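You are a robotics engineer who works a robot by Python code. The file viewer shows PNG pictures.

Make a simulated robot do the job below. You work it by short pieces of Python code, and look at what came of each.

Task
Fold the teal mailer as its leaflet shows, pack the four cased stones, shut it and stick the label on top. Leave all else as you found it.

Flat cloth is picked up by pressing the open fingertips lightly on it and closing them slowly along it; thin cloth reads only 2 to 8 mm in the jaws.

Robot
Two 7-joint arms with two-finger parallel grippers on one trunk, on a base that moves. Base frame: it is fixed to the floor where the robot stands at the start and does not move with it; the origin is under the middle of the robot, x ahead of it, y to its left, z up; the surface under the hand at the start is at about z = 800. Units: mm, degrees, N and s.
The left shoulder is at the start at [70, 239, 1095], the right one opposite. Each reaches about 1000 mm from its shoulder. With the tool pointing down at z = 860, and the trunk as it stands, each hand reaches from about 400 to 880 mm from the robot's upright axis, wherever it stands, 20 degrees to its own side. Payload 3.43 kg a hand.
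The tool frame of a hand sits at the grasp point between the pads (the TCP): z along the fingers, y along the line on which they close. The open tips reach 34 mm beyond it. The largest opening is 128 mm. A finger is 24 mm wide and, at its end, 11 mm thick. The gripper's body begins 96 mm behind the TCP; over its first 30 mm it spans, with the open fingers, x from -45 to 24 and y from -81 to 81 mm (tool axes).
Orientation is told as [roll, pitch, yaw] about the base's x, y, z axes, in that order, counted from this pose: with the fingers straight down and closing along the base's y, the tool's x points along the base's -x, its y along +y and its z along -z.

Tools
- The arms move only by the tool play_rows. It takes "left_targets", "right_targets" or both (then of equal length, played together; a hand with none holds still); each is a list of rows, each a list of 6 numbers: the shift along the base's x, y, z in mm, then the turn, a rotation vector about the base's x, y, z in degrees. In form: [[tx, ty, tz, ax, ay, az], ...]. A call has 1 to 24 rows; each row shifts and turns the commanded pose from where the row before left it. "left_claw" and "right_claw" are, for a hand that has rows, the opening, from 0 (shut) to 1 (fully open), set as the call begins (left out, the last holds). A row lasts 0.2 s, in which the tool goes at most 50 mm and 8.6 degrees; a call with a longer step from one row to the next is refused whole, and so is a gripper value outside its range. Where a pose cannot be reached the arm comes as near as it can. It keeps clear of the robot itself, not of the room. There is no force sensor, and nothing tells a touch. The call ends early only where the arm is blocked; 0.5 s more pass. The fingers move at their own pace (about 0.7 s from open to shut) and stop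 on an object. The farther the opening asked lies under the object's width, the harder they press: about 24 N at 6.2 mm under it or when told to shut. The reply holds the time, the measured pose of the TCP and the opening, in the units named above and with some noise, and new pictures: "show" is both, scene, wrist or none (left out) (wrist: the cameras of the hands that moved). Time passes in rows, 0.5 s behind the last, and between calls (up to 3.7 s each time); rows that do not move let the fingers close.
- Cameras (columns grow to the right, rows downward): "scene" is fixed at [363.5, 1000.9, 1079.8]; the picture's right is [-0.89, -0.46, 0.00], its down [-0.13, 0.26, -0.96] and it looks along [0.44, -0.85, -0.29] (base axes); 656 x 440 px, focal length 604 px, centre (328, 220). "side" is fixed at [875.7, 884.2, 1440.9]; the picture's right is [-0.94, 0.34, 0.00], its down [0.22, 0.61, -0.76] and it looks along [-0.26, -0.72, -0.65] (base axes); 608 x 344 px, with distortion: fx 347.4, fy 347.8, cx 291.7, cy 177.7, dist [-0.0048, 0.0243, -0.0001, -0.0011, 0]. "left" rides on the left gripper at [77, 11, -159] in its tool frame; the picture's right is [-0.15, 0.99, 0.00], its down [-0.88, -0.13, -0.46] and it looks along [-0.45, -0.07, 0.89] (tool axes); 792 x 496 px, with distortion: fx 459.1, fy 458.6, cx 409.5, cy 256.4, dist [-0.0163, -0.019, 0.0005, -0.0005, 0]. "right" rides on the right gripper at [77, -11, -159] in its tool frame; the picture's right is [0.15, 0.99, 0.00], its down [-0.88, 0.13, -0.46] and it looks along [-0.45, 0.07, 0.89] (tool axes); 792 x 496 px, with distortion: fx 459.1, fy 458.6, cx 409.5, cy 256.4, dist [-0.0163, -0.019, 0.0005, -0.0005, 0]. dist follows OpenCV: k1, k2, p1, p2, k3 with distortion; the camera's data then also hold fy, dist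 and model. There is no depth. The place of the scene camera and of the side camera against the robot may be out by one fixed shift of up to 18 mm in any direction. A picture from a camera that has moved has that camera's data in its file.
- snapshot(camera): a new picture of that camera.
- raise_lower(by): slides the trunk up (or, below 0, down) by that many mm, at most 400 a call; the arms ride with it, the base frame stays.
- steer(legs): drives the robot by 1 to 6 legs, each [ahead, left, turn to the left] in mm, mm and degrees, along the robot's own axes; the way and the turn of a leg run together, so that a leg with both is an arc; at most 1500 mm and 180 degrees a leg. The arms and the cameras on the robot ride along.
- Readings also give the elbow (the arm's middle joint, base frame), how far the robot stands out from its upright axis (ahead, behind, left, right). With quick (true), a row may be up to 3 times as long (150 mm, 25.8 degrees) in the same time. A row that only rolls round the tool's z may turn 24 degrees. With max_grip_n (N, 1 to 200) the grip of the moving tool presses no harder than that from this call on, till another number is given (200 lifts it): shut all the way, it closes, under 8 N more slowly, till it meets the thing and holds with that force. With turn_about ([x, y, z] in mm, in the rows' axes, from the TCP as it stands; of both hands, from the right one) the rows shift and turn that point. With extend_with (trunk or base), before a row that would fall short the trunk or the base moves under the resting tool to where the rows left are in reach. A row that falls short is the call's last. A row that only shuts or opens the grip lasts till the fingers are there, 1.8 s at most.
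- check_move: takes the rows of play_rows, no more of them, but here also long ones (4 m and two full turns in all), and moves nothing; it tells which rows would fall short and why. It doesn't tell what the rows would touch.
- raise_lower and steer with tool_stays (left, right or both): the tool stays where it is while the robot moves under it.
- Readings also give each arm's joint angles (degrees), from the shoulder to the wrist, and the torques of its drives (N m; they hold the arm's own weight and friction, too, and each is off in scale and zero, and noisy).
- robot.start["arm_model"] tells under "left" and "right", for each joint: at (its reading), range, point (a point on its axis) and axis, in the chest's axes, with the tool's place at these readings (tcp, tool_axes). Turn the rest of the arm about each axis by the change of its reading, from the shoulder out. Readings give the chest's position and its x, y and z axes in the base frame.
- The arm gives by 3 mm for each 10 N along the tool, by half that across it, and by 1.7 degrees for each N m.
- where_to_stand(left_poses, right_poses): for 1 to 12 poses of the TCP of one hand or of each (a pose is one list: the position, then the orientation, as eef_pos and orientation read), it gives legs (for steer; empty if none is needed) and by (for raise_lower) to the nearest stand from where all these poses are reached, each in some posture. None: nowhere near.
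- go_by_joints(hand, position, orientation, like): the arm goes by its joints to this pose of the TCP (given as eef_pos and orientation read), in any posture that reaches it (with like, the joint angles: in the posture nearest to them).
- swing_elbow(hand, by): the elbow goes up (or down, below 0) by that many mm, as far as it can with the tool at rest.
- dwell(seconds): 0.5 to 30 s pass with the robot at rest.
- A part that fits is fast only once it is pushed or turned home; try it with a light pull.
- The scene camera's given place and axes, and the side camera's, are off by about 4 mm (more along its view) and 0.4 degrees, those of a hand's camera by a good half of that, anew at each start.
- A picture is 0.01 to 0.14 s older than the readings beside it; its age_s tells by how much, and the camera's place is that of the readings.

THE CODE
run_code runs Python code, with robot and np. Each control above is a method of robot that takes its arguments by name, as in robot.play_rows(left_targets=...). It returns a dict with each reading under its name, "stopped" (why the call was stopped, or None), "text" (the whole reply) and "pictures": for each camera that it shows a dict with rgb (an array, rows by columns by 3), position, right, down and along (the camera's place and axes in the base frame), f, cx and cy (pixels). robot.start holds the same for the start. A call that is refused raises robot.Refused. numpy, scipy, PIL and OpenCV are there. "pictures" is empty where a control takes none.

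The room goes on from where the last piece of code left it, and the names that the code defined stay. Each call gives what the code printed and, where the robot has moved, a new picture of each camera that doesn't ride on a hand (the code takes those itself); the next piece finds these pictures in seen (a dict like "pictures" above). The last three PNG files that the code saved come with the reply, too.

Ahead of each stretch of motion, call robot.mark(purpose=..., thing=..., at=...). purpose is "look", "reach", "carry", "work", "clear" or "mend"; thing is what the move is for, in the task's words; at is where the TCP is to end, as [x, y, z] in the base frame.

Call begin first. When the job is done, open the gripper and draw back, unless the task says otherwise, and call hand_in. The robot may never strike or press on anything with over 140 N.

Request:
begin()

```text
The code runs in /workdir/runs/start0.
clock: 0.0
left_eef_pos: [472.2, 542.5, 1020.6]
left_orientation: [-0.1, 0.1, 0.0]
left_opening: 127.8
left_joint angles: [91.2, 78.3, -64.8, 104.5, 97.2, -115.3, 27.8]
left_joint torques: [13.67, 1.01, 8.3, -0.37, -0.06, -0.15, -0.09]
left_elbow: [187.9, 652.3, 1110.9]
right_eef_pos: [705.6, -42.9, 946.9]
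right_orientation: [-0.1, 0.0, 0.1]
right_opening: 127.9
right_joint angles: [93.1, 13.1, -80.3, 69.9, -90.9, 100.6, -123.0]
right_joint torques: [32.28, 0.71, 8.96, -0.7, -0.02, -0.06, 0.15]
right_elbow: [495.8, -304.6, 1124.7]
trunk travel left (down, up): [-575.0, 365.0]
robot x, y, heading: [-1.7, 3.8, 0.1]
stands out: [760.0, 299.0, 729.0, 382.0]
chest position: [3.5, 1.9, 1093.7]
chest axes: [[1.0, 0.0, -0.004], [0.0, 1.0, -0.0019], [0.004, 0.0019, 1.0]]
at 0 s; pictures: scene, side
```

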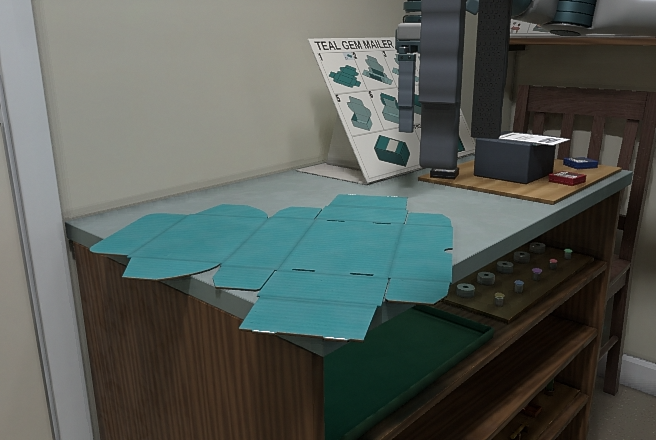

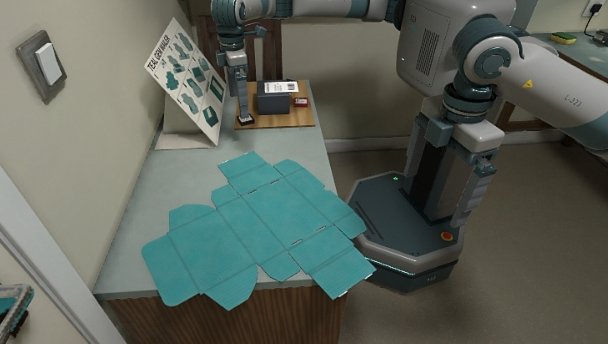

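```python
from PIL import Image
import cv2, json
print(robot.start.keys())
print(robot.start['arm_model'])
P={}
for c in ['scene','side','left','right']:
    r=robot.snapshot(camera=c)
    p=r['pictures'][c]; P[c]=p
    print(c,{k:v for k,v in p.items() if k!='rgb'})
Image.fromarray(P['left']['rgb']).save('l.png')
Image.fromarray(P['right']['rgb']).save('r.png')
Image.fromarray(P['scene']['rgb']).resize((656*2,440*2),Image.LANCZOS).save('s.png')
```

```text
dict_keys(['stopped', 'text', 'clock', 'left_eef_pos', 'left_orientation', 'left_opening', 'left_joint angles', 'left_joint torques', 'left_elbow', 'right_eef_pos', 'right_orientation', 'right_opening', 'right_joint angles', 'right_joint torques', 'right_elbow', 'trunk travel left (down, up)', 'robot x, y, heading', 'stands out', 'chest position', 'chest axes', 'pictures', 'arm_model'])
{'left': {'at': [91.2, 78.31, -64.8, 104.5, 97.21, -115.28, 27.85], 'range': [[-66.0, 170.0], [-23.0, 147.0], [-147.0, 147.0], [2.0, 144.0], [-164.0, 164.0], [-115.0, 115.0], [-172.0, 172.0]], 'point': [[65.6, 161.2, 0.9], [65.6, 237.4, 1.1], [91.6, 363.2, 2.0], [180.9, 650.9, 18.6], [280.3, 634.7, 69.0], [462.6, 537.8, 167.7], [463.0, 538.0, 112.7]], 'axis': [[0.0, -1.0, -0.0019], [-0.0249, -0.0019, 0.9997], [-0.2025, -0.9793, -0.0069], [0.4394, -0.0846, -0.8943], [-0.7966, 0.4234, -0.4314], [-0.4669, -0.8843, -0.0055], [-0.0068, -0.0027, 1.0]], 'slides': [False, False, False, False, False, False, False], 'tcp': [464.2, 538.4, -68.3], 'tool_axes': [[-1.0, -0.0002, -0.0068], [-0.0002, 1.0, 0.0026], [0.0068, 0.0027, -1.0]]}, 'right': {'at': [93.05, 13.06, -80.35, 69.87, -90.89, 100.59, -122.99], 'range': [[-66.0, 170.0], [-23.0, 147.0], [-147.0, 147.0], [2.0, 144.0], [-164.0, 164.0], [-115.0, 115.0], [-172.0, 172.0]], 'point': [[65.6,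 -165.3, 0.3], [65.6, -241.5, 0.2], [190.6, -270.5, 7.3], [489.2, -307.0, 29.8], [574.2, -236.0, 49.9], [696.5, -47.5, 93.4], [696.9, -47.3, 38.4]], 'axis': [[0.0, -1.0, -0.0019], [0.0573, 0.0019, -0.9984], [0.9726, -0.226, 0.0554], [-0.0943, -0.1652, 0.9817], [0.5344, 0.8236, 0.1899], [-0.8384, 0.5451, -0.0046], [0.0072, 0.0027, -1.0]], 'slides': [False, False, False, False, False, False, False], 'tcp': [698.2, -46.8, -142.6], 'tool_axes': [[-1.0, 0.0008, -0.0072], [0.0008, 1.0, 0.0027], [0.0072, 0.0027, -1.0]]}}
scene {'position': array([ 363.5, 1000.9, 1079.8]), 'right': array([-0.8891, -0.4577,  0.    ]), 'down': array([-0.1337,  0.2597, -0.9564]), 'along': array([ 0.4378, -0.8503, -0.2921]), 'f': 604.4, 'cx': 328.0, 'cy': 220.0, 'age_s': 0.117}
side {'position': array([ 875.7,  884.2, 1440.9]), 'right': array([-0.9414,  0.3372,  0.    ]), 'down': array([ 0.2191,  0.6117, -0.7601]), 'along': array([-0.2563, -0.7156, -0.6498]), 'f': 347.4, 'cx': 291.7, 'cy': 177.7, 'fy': 347.8, 'dist': array([-0.0048,  0.0243, -0.0001, -0.0011,  0.    ]), 'model': 'radial', 'age_s': 0.071}
left {'position': array([ 397.1,  553.1, 1179.1]), 'right': array([1.472e-01, 9.890e-01, 6.000e-04]), 'down': array([ 0.8807, -0.1315,  0.455 ]), 'along': array([ 0.4502, -0.0664, -0.8905]), 'f': 459.1, 'cx': 409.5, 'cy': 256.4, 'fy': 458.6, 'dist': array([-0.0163, -0.019 ,  0.0005, -0.0005,  0.    ]), 'model': 'radial', 'age_s': 0.035}
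right {'position': array([ 627.2,  -54.8, 1105. ]), 'right': array([-1.445e-01,  9.895e-01, -6.000e-04]), 'down': array([0.8815, 0.129 , 0.4542]), 'along': array([ 0.4495,  0.0651, -0.8909]), 'f': 459.1, 'cx': 409.5, 'cy': 256.4, 'fy': 458.6, 'dist': array([-0.0163, -0.019 ,  0.0005, -0.0005,  0.    ]), 'model': 'radial', 'age_s': 0.054}
at 0 s; pictures: l.png, r.png, s.png
```

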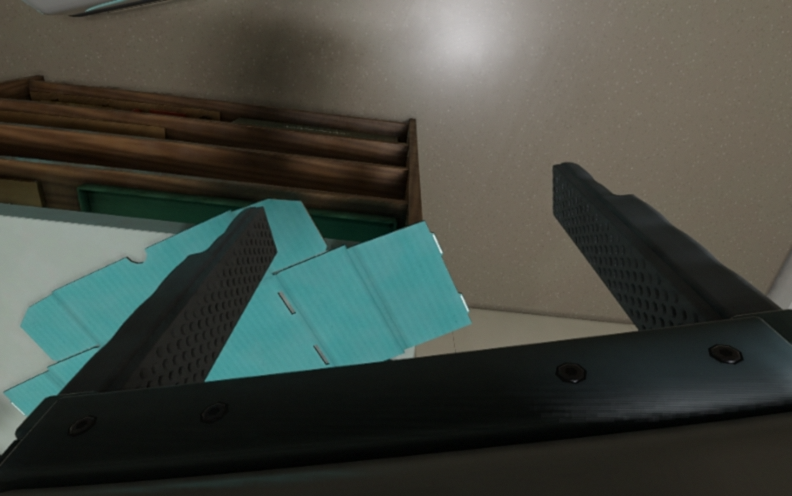

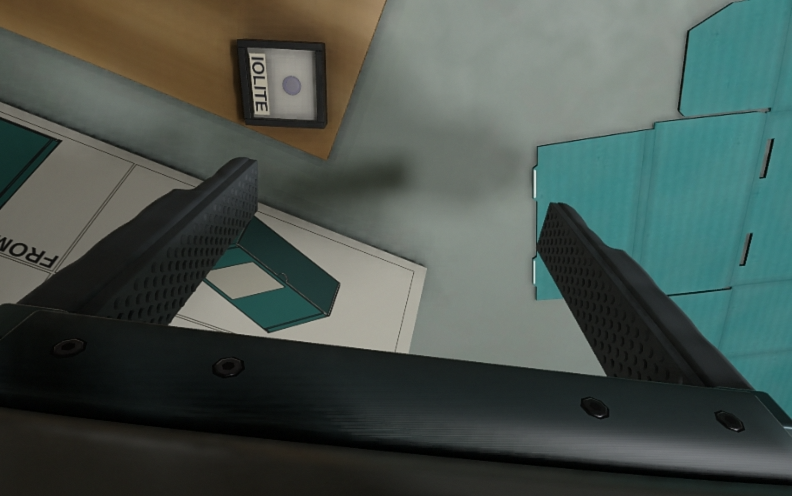

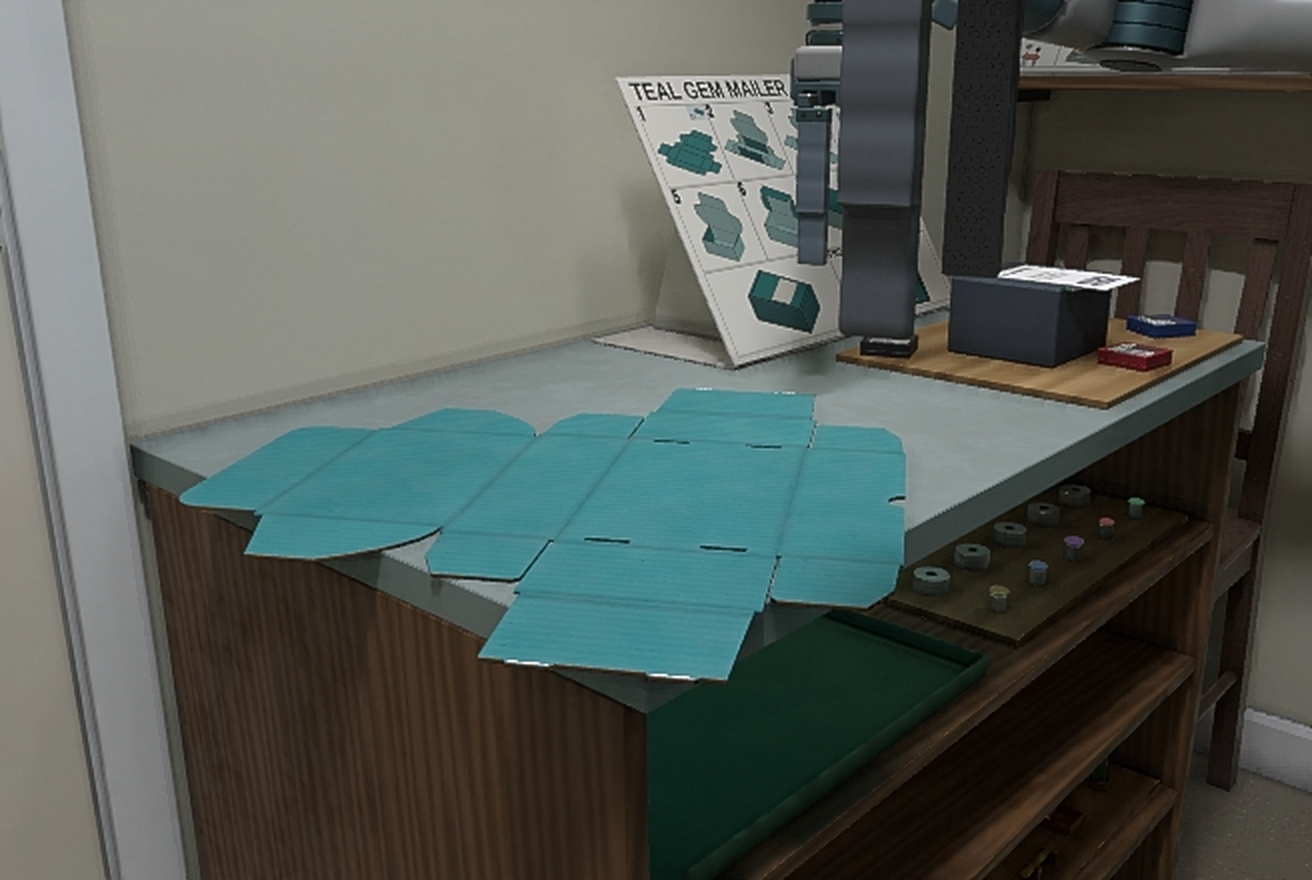

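```python
def crop(p,box,s,name):
    im=Image.fromarray(p['rgb'] if isinstance(p,dict) else p).crop(box)
    im=im.resize((int(im.width*s),int(im.height*s)),Image.BICUBIC); im.save(name); return im
crop(P['side'],(80,0,400,330),4,'a.png')
crop(P['scene'],(295,25,495,200),6,'b.png')
crop(P['side'],(135,10,235,155),8,'c.png')
```

```text
at 0 s; pictures: a.png, b.png, c.png
```

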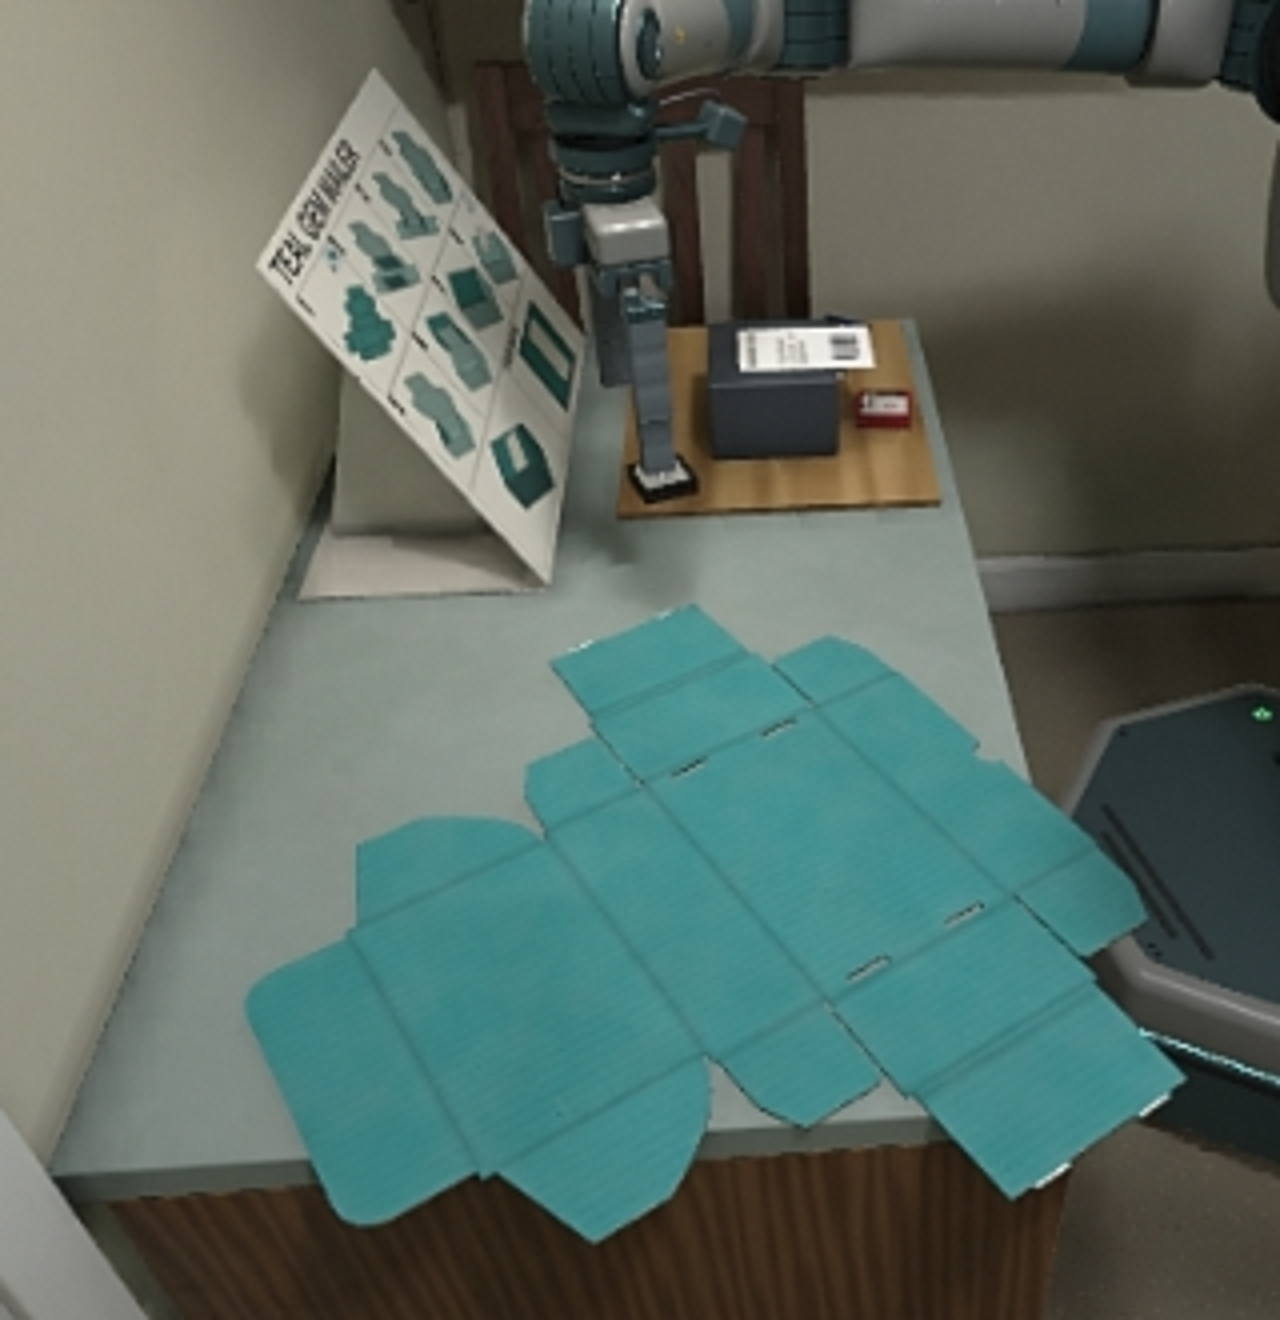

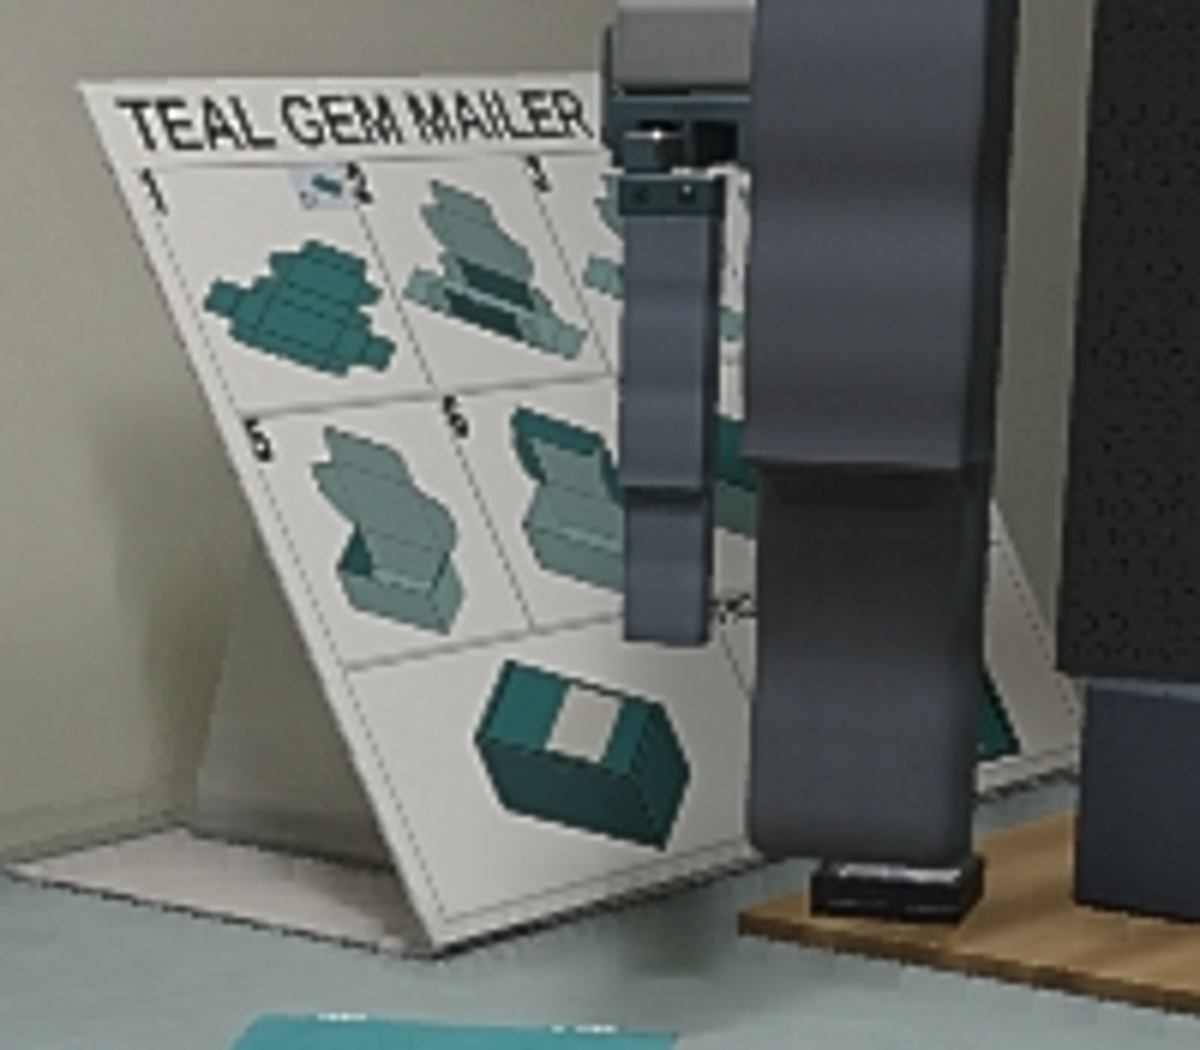

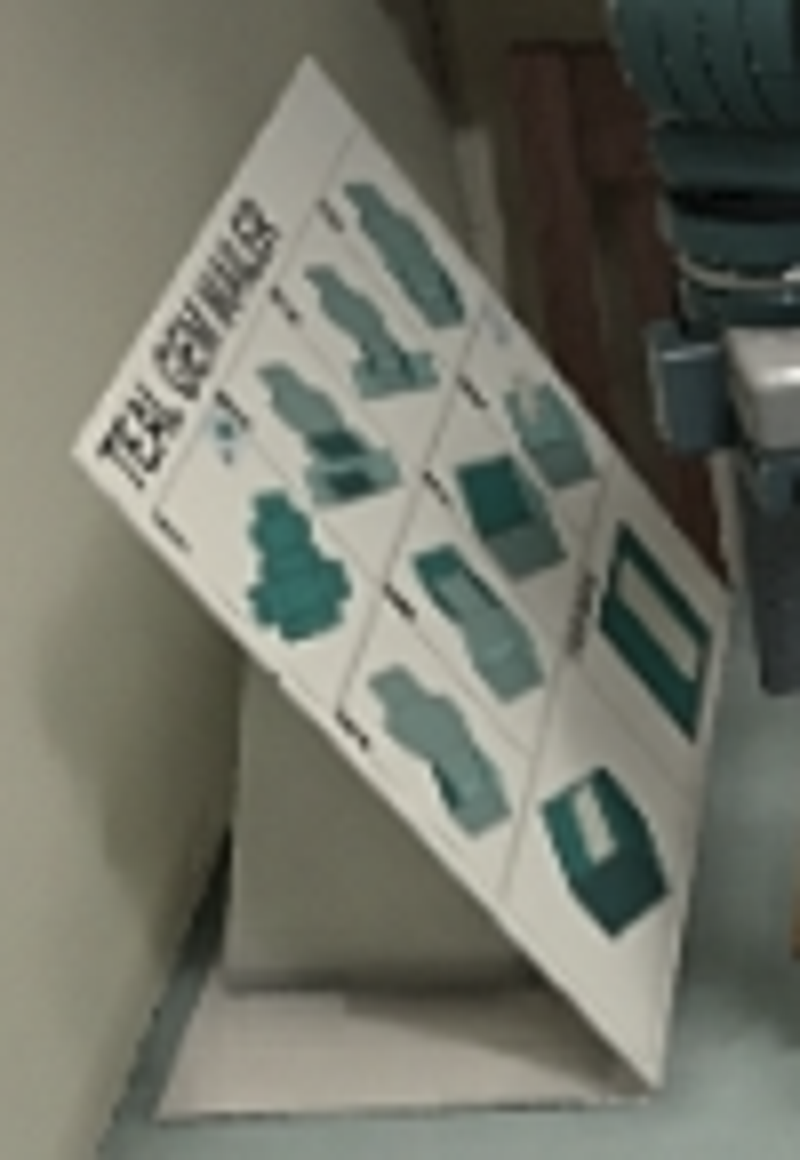

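```python
from scipy.spatial.transform import Rotation as Rot
np.set_printoptions(precision=1,suppress=True)
def K(p): return np.array([[p['f'],0,p['cx']],[0,p.get('fy',p['f']),p['cy']],[0,0,1.]])
def D(p): return np.array(p.get('dist',np.zeros(5)),float)
def Rm(p):
    M=np.array([p['right'],p['down'],p['along']],float)
    u,s,vt=np.linalg.svd(M); return u@vt
def ray(p,uv):
    n=cv2.undistortPoints(np.array([[uv]],float),K(p),D(p))[0,0]
    d=Rm(p).T@np.array([n[0],n[1],1.]); return np.array(p['position'],float),d/np.linalg.norm(d)
def onz(p,uv,z):
    o,d=ray(p,uv); return o+d*(z-o[2])/d[2]
def proj(p,X):
    X=np.atleast_2d(np.array(X,float)); Y=(X-np.array(p['position']))@Rm(p).T
    uv,_=cv2.projectPoints(Y,np.zeros(3),np.zeros(3),K(p),D(p)); return uv[:,0,:]
def tri(obs):
    A=np.zeros((3,3));b=np.zeros(3);rs=[]
    for p,uv in obs:
        o,d=ray(p,uv);M=np.eye(3)-np.outer(d,d);A+=M;b+=M@o;rs.append((o,d))
    X=np.linalg.solve(A,b)
    return X,[round(float(np.linalg.norm(np.cross(X-o,d))),1) for o,d in rs]
def ortho(p,z,x0,x1,y0,y1,s=1.0,grid=50):
    # top view: up = +x, left=+y
    xs=np.arange(x1,x0,-1/s);ys=np.arange(y1,y0,-1/s)
    X,Y=np.meshgrid(xs,ys,indexing='ij')
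    W=np.stack([X,Y,np.full_like(X,z)],-1).reshape(-1,3)
    C=(W-np.array(p['position']))@Rm(p).T
    xn=C[:,0]/C[:,2];yn=C[:,1]/C[:,2];r2=xn*xn+yn*yn;k=D(p)
    rad=1+k[0]*r2+k[1]*r2*r2
    xd=xn*rad+2*k[2]*xn*yn+k[3]*(r2+2*xn*xn); yd=yn*rad+k[2]*(r2+2*yn*yn)+2*k[3]*xn*yn
    u=p['f']*xd+p['cx'];v=p.get('fy',p['f'])*yd+p['cy']
    bad=(C[:,2]<1)|(r2>2); u[bad]=-10
    im=cv2.remap(p['rgb'],u.reshape(X.shape).astype('f4'),v.reshape(X.shape).astype('f4'),cv2.INTER_CUBIC)
    if grid:
        ov=im.copy()
        for x in np.arange(np.ceil(x0/grid)*grid,x1,grid):
            r=int(round((x1-x)*s));cv2.line(ov,(0,r),(im.shape[1],r),(255,255,0),1)
            cv2.putText(im,str(int(x)),(2,r-2),0,0.4,(255,255,0),1);cv2.putText(ov,str(int(x)),(2,r-2),0,0.4,(255,255,0),1)
        for y in np.arange(np.ceil(y0/grid)*grid,y1,grid):
            c=int(round((y1-y)*s));cv2.line(ov,(c,0),(c,im.shape[0]),(255,255,0),1)
            cv2.putText(im,str(int(y)),(c+2,12),0,0.4,(255,255,0),1);cv2.putText(ov,str(int(y)),(c+2,12),0,0.4,(255,255,0),1)
        im=cv2.addWeighted(im,0.75,ov,0.25,0)
    return im
def save(im,n): Image.fromarray(im).save(n)
save(ortho(P['side'],802,400,1150,-450,600,1.3),'a.png')
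save(ortho(P['scene'],802,400,1150,-450,600,1.3),'b.png')
a=ortho(P['right'],802,400,1150,-450,600,1.3);b=ortho(P['left'],802,400,1150,-450,600,1.3)
a[:,:520]=b[:,:520]
save(a,'c.png')
```

```text
at 0 s; pictures: a.png, b.png, c.png
```

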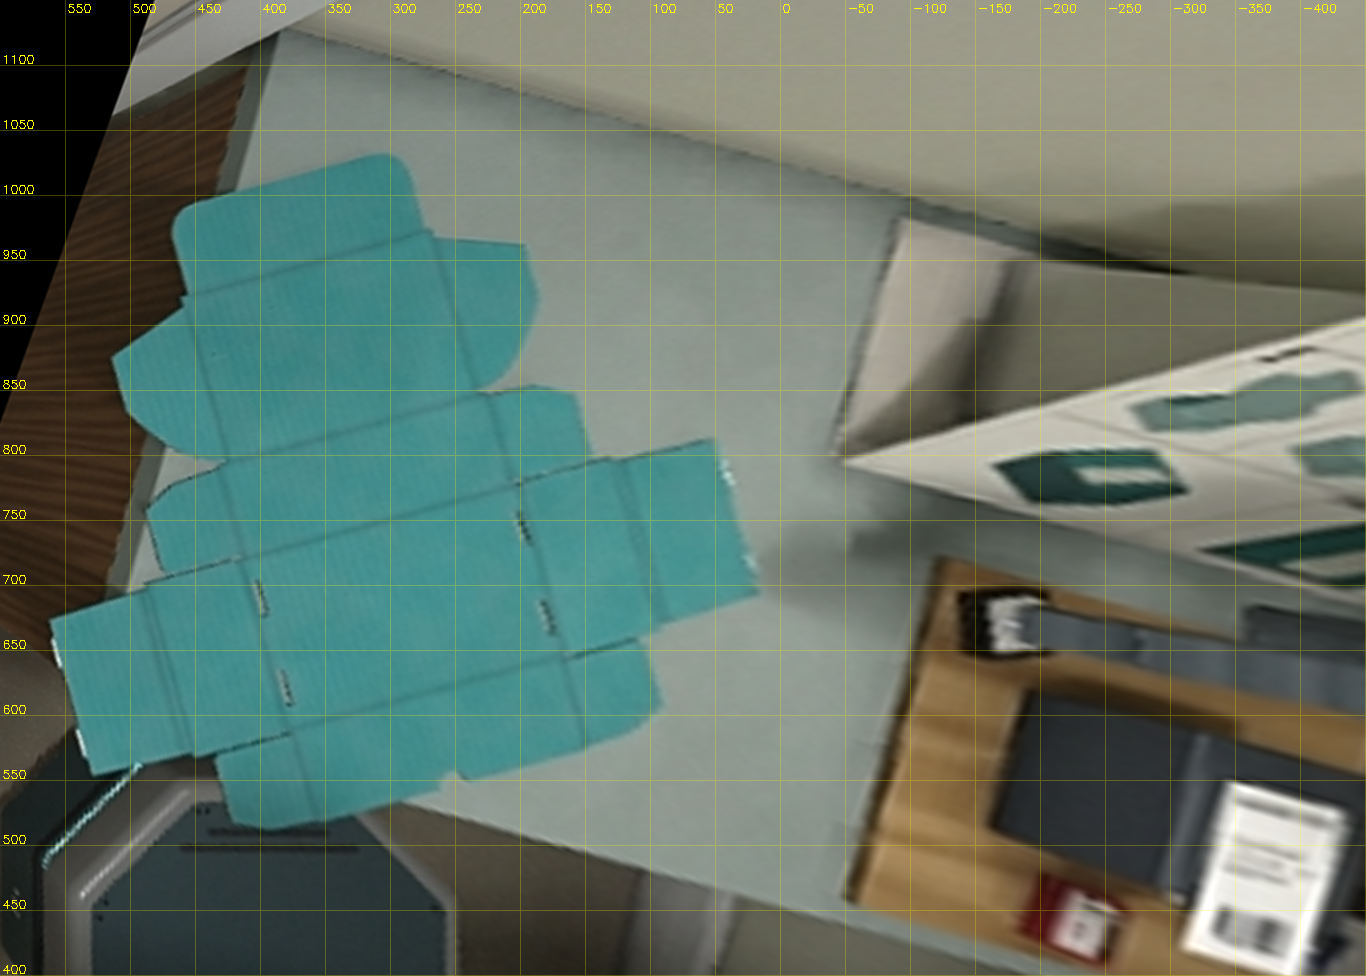

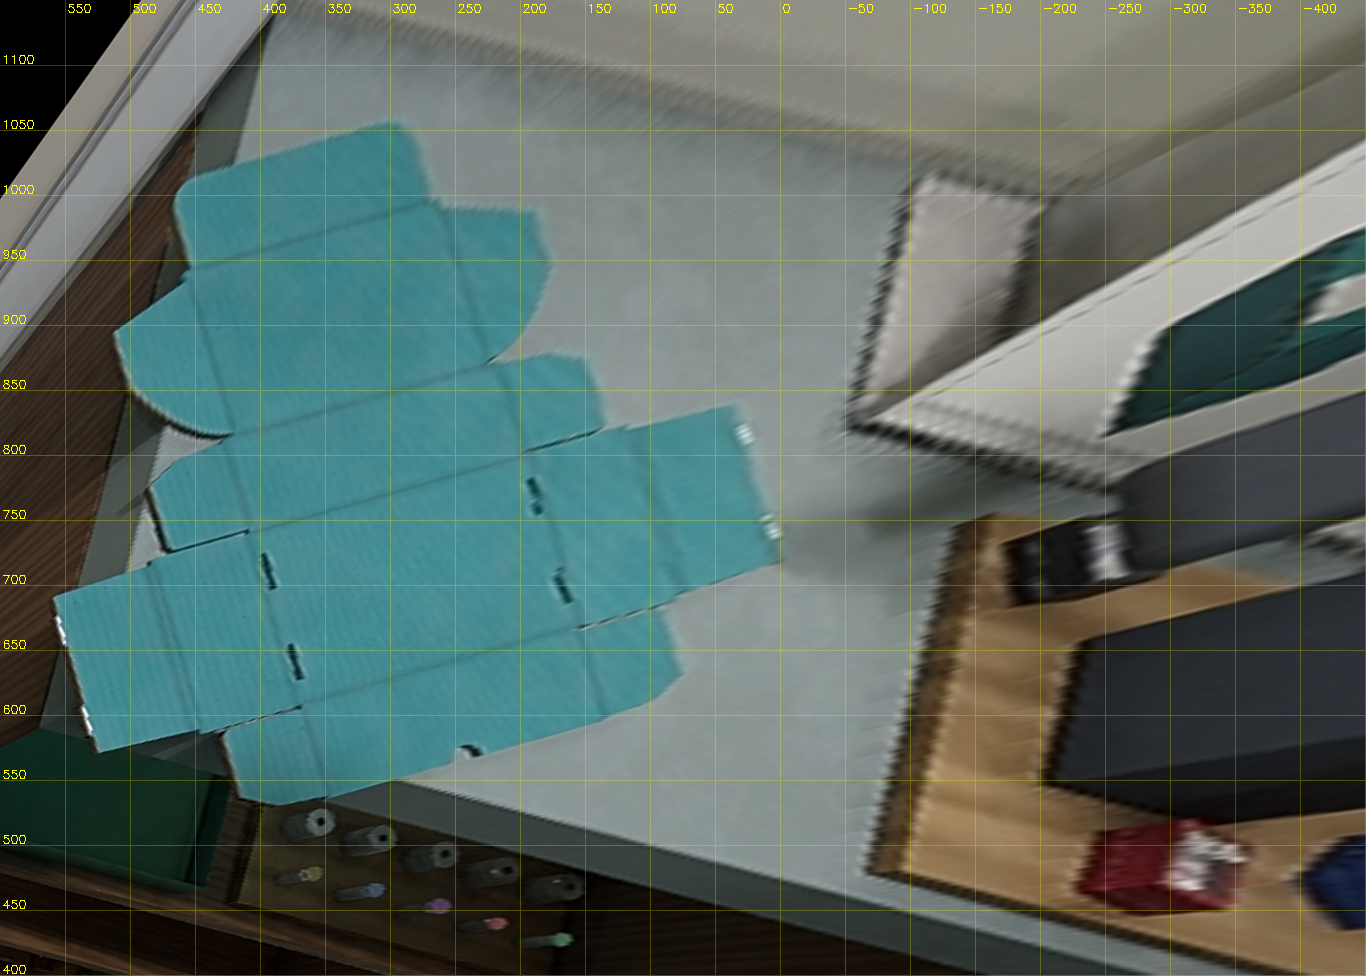

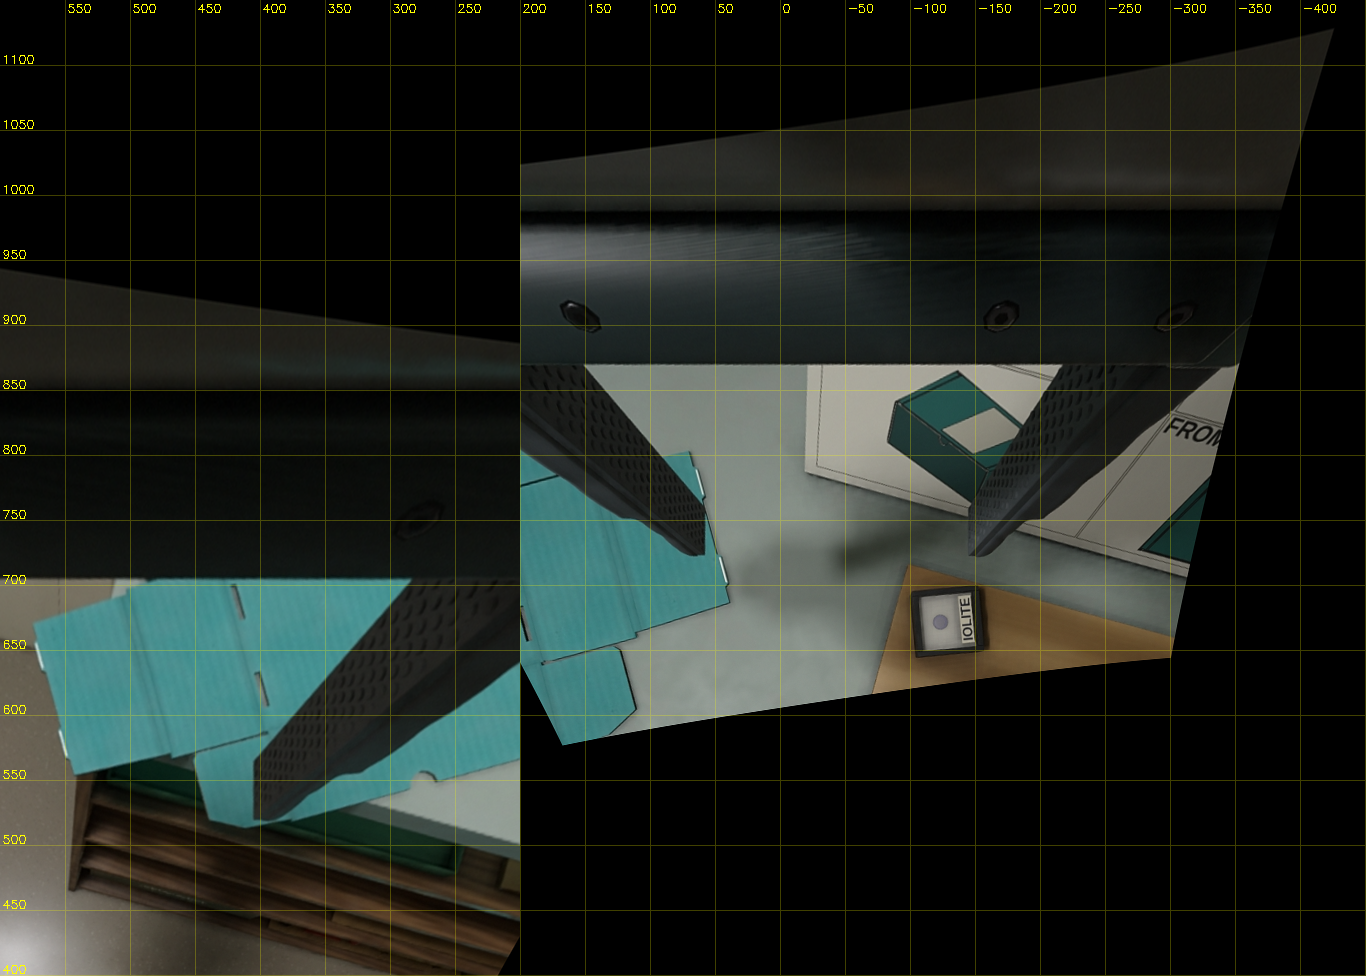

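```python
import time
def cropg(p,box,s,name,step=20,pts=None):
    im=np.array(Image.fromarray(p['rgb']).crop(box).resize((int((box[2]-box[0])*s),int((box[3]-box[1])*s)),Image.BICUBIC))
    for u in range(int(np.ceil(box[0]/step)*step),box[2],step):
        c=int((u+.5-box[0])*s);cv2.line(im,(c,0),(c,8),(255,255,0),1);cv2.putText(im,str(u),(c+2,20),0,0.4,(255,255,0),1)
    for v in range(int(np.ceil(box[1]/step)*step),box[3],step):
        r=int((v+.5-box[1])*s);cv2.line(im,(0,r),(8,r),(255,255,0),1);cv2.putText(im,str(v),(10,r+4),0,0.4,(255,255,0),1)
    if pts is not None:
        for q in proj(p,pts):
            cv2.circle(im,(int((q[0]+.5-box[0])*s),int((q[1]+.5-box[1])*s)),3,(255,0,0),1)
    if name: save(im,name)
    return im
def multi(c,n=6):
    ps=[robot.snapshot(camera=c)['pictures'][c] for i in range(n)]
    p=dict(ps[-1]); p['rgb']=np.mean([q['rgb'] for q in ps],0).round().astype('u1')
    for k in ['position','right','down','along']: p[k]=np.mean([q[k] for q in ps],0)
    return p
P0={c:multi(c,4) for c in ['scene','side','left','right']}
cropg(P0['left'],(0,180,480,430),3,'a.png')
cropg(P0['right'],(500,0,792,440),3,'b.png')
cropg(P0['scene'],(80,180,470,350),4,'c.png')
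```

```text
at 0 s; pictures: a.png, b.png, c.png
```

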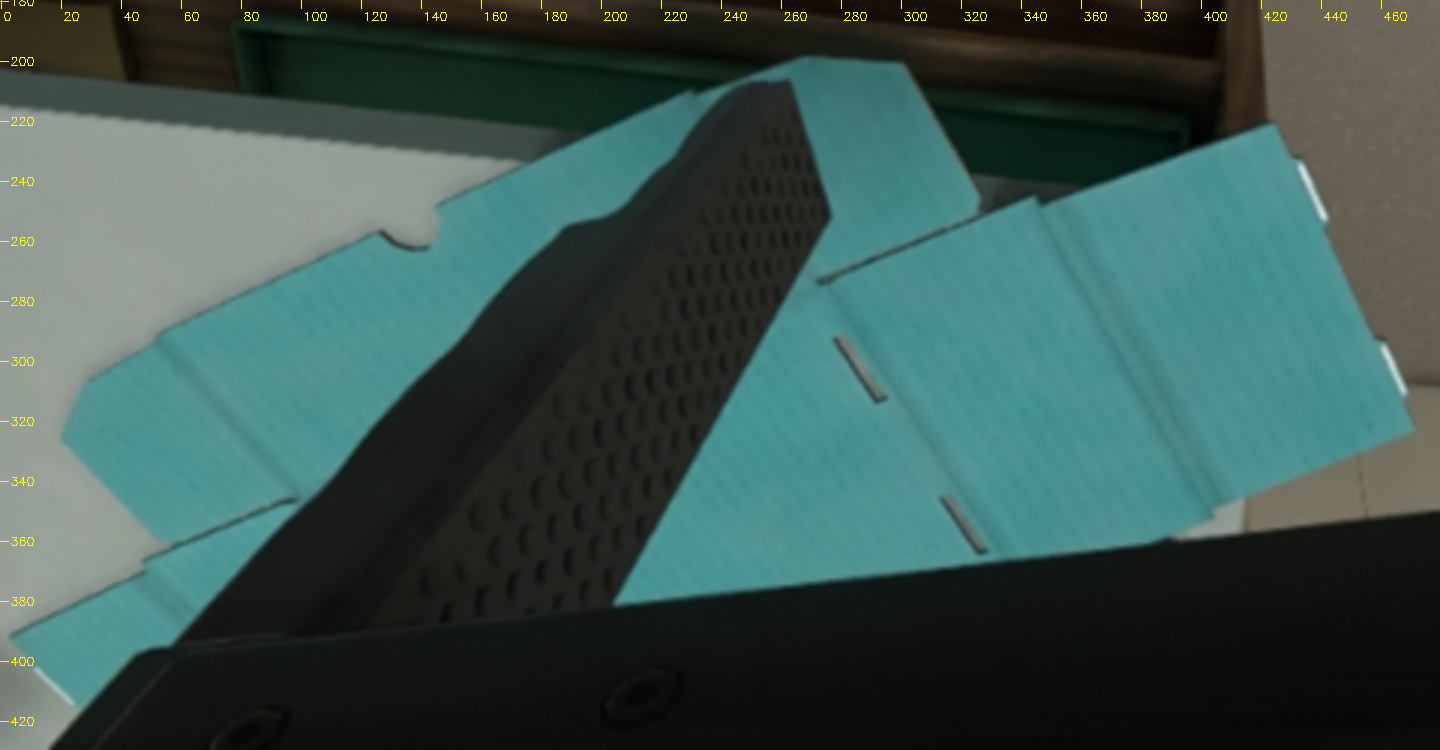

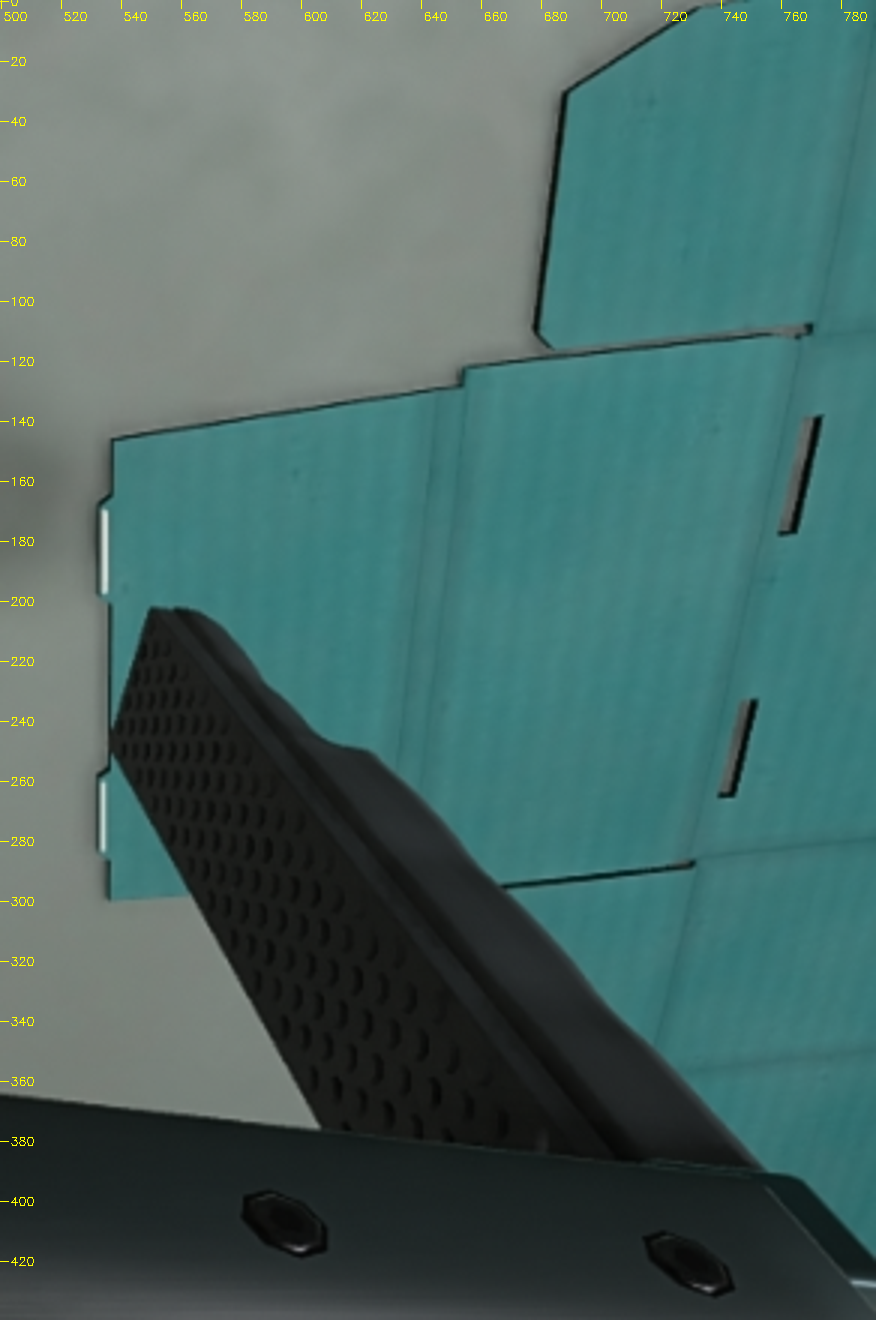

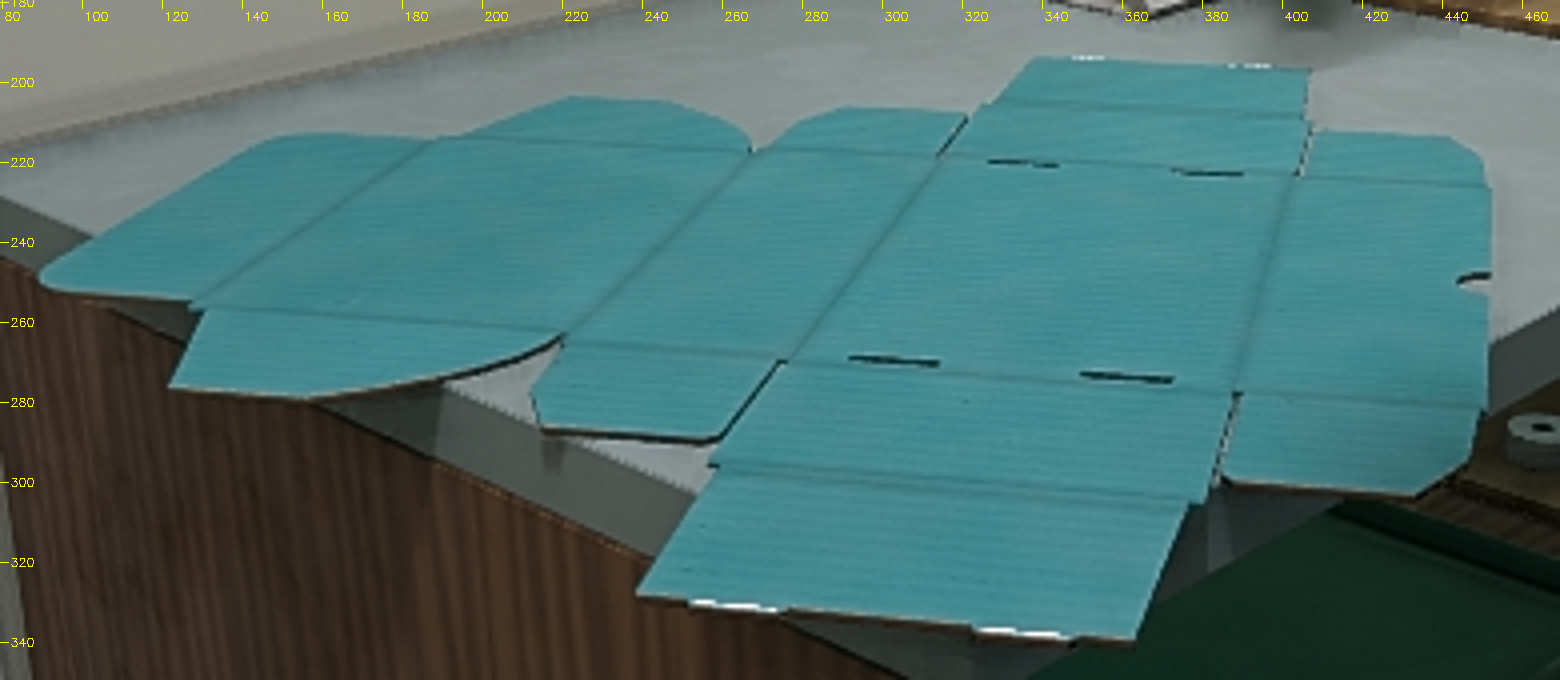

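```python
from scipy.optimize import least_squares
obs={'left':dict(iLF=(424.8,220.5),iLB=(471.2,323.2),oLF=(344.8,244.8),oLB=(404.2,352.2),sLF=(286.2,302.5),sLB=(320.8,353.8),nL=(144.8,248.2),nR=(126.2,256.8),iRF=(2.5,391.5),oRF=(46.5,367.2),eR=(19.8,325.5),eL=(300.8,200.5)),
'right':dict(iRF=(537.2,146.2),iRB=(536.2,299.5),oRF=(654.5,122.5),sRF=(766.5,157.8),sRB=(745.5,248.8),eR=(688.8,30.5)),
'scene':dict(iLF=(363.5,339),iLB=(238.5,328),oLF=(380.8,305),oLB=(256.5,295.5),sLF=(361.3,273.8),sLB=(303,269.5),sRF=(381.3,222.8),sRB=(335.3,220.3),iRF=(407,196.8),iRB=(337.8,193.8),eL=(433.5,303.3),wL=(121.5,276)),
'side':dict(iLF=(376,269.3),iLB=(332.8,299),iRF=(253.3,150.3),iRB=(217,165),sRF=(274.3,181.5),sRB=(251.8,191.5),sLF=(320.8,227.8),sLB=(296.5,241.5),wL=(228.3,310.3),wR=(168.8,210.3),eL=(366.3,228.3),eR=(287,158.5))}
def feat(n,d):
    k=n[0]; sv=1 if n[1]=='L' else -1
    su=(-1 if n[2]=='F' else 1) if len(n)>2 else 1
    i={'i':0,'o':2,'s':4,'n':6,'e':8,'w':10}[k]
    return np.array([su*d[i],sv*d[i+1]])
def corr(p,dp,dr):
    q=dict(p); R=Rot.from_rotvec(np.radians(dr)).as_matrix()
    q['position']=np.array(p['position'])+dp
    for k in ['right','down','along']: q[k]=R@np.array(p[k])
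    return q
cams=['left','right','scene','side']
def unpack(x):
    pose=x[:4];d=x[4:16];sh=x[16:19];C={}
    for i,c in enumerate(cams):
        e=x[19+6*i:25+6*i]; C[c]=(e[:3]+(sh if i>1 else 0),e[3:])
    return pose,d,C
def res(x):
    pose,d,C=unpack(x);r=[]
    a=np.radians(pose[3]);R2=np.array([[np.cos(a),-np.sin(a)],[np.sin(a),np.cos(a)]])
    for c in cams:
        q=corr(P0[c],*C[c])
        X=np.array([[*(pose[:2]+R2@feat(n,d)),pose[2]] for n in obs[c]])
        r+=list(((proj(q,X)-np.array(list(obs[c].values())))/0.5).ravel())
    r+=list(x[16:19]/10)
    for i in range(4):
        e=x[19+6*i:25+6*i]; s=1.0 if i>1 else .6
        r+=list(e[:3]/(2.8*s))+list(e[3:]/(.28*s))
    return np.array(r)
x0=np.r_[680,305,802,15,61,263,66,185,33,107,-139,11,-120,170,245,170,np.zeros(27)]
S=least_squares(res,x0);pose,dims,C=unpack(S.x)
cov=np.linalg.inv(S.jac.T@S.jac)
print(pose,np.sqrt(np.diag(cov))[:4],dims,S.cost)
for c in C: print(c,C[c][0],np.round(C[c][1],2).tolist())
print(res(S.x)[:84]*.5)
def fixc(p,c): return corr(p,*C[c]) if c in('scene','side') else p
def orthob(p,pose,z,u0,u1,v0,v1,s=2,grid=20):
    a=np.radians(pose[3]);R=Rot.from_rotvec([0,0,-a]).as_matrix()
    q=dict(p);q['position']=R@(np.array(p['position'])-[pose[0],pose[1],0])
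    for k in ['right','down','along']: q[k]=R@np.array(p[k])
    return ortho(q,z,u0,u1,v0,v1,s,grid)
save(orthob(corr(P0['side'],*C['side']),pose,pose[2],-180,380,-300,300,2),'a.png')
save(orthob(corr(P0['right'],*C['right']),pose,pose[2],-160,150,-290,-80,4,10),'b.png')
```

```text
[680.3 307.5 799.1  15.2] [1.5 1.3 1.9 0.1] [  60.8  259.7   67.7  182.8   35.1  101.8 -139.5   11.  -121.7  167.6
  240.   162. ] 13.656252046341438
left [-1.6 -0.7  0.6] [-0.05, 0.05, -0.03]
right [ 1.8  0.6 -0.3] [0.07, -0.12, 0.01]
scene [-7.6  4.2 -9.6] [0.27, -0.15, -0.52]
side [ -6.9   4.9 -11.3] [0.21, -0.21, -0.1]
[-0.3 -0.2  0.2 -0.3 -0.3  0.2  0.2  0.1  0.2 -0.2  0.1  0.5 -0.1  0.1
 -0.1  0.  -0.1  0.1 -0.3 -0.   0.3 -0.4 -0.   0.1 -0.   0.   0.1 -0.2
 -0.1  0.1 -0.2  0.1  0.3  0.1 -0.1 -0.  -0.1  0.4  0.  -0.3 -0.2  0.1
 -0.1 -0.6 -0.   0.   0.3  0.1  0.2  0.2 -0.   0.1 -0.1  0.1  0.1 -0.1
  0.1 -0.2 -0.1  0.2  0.3 -0.4 -0.3  0.  -0.   0.1 -0.  -0.3 -0.1  0.1
  0.2  0.1 -0.2  0.1  0.1 -0.1  0.  -0.2  0.   0.1  0.2  0.9 -0.3 -0.1]
at 0 s; pictures: a.png, b.png
```

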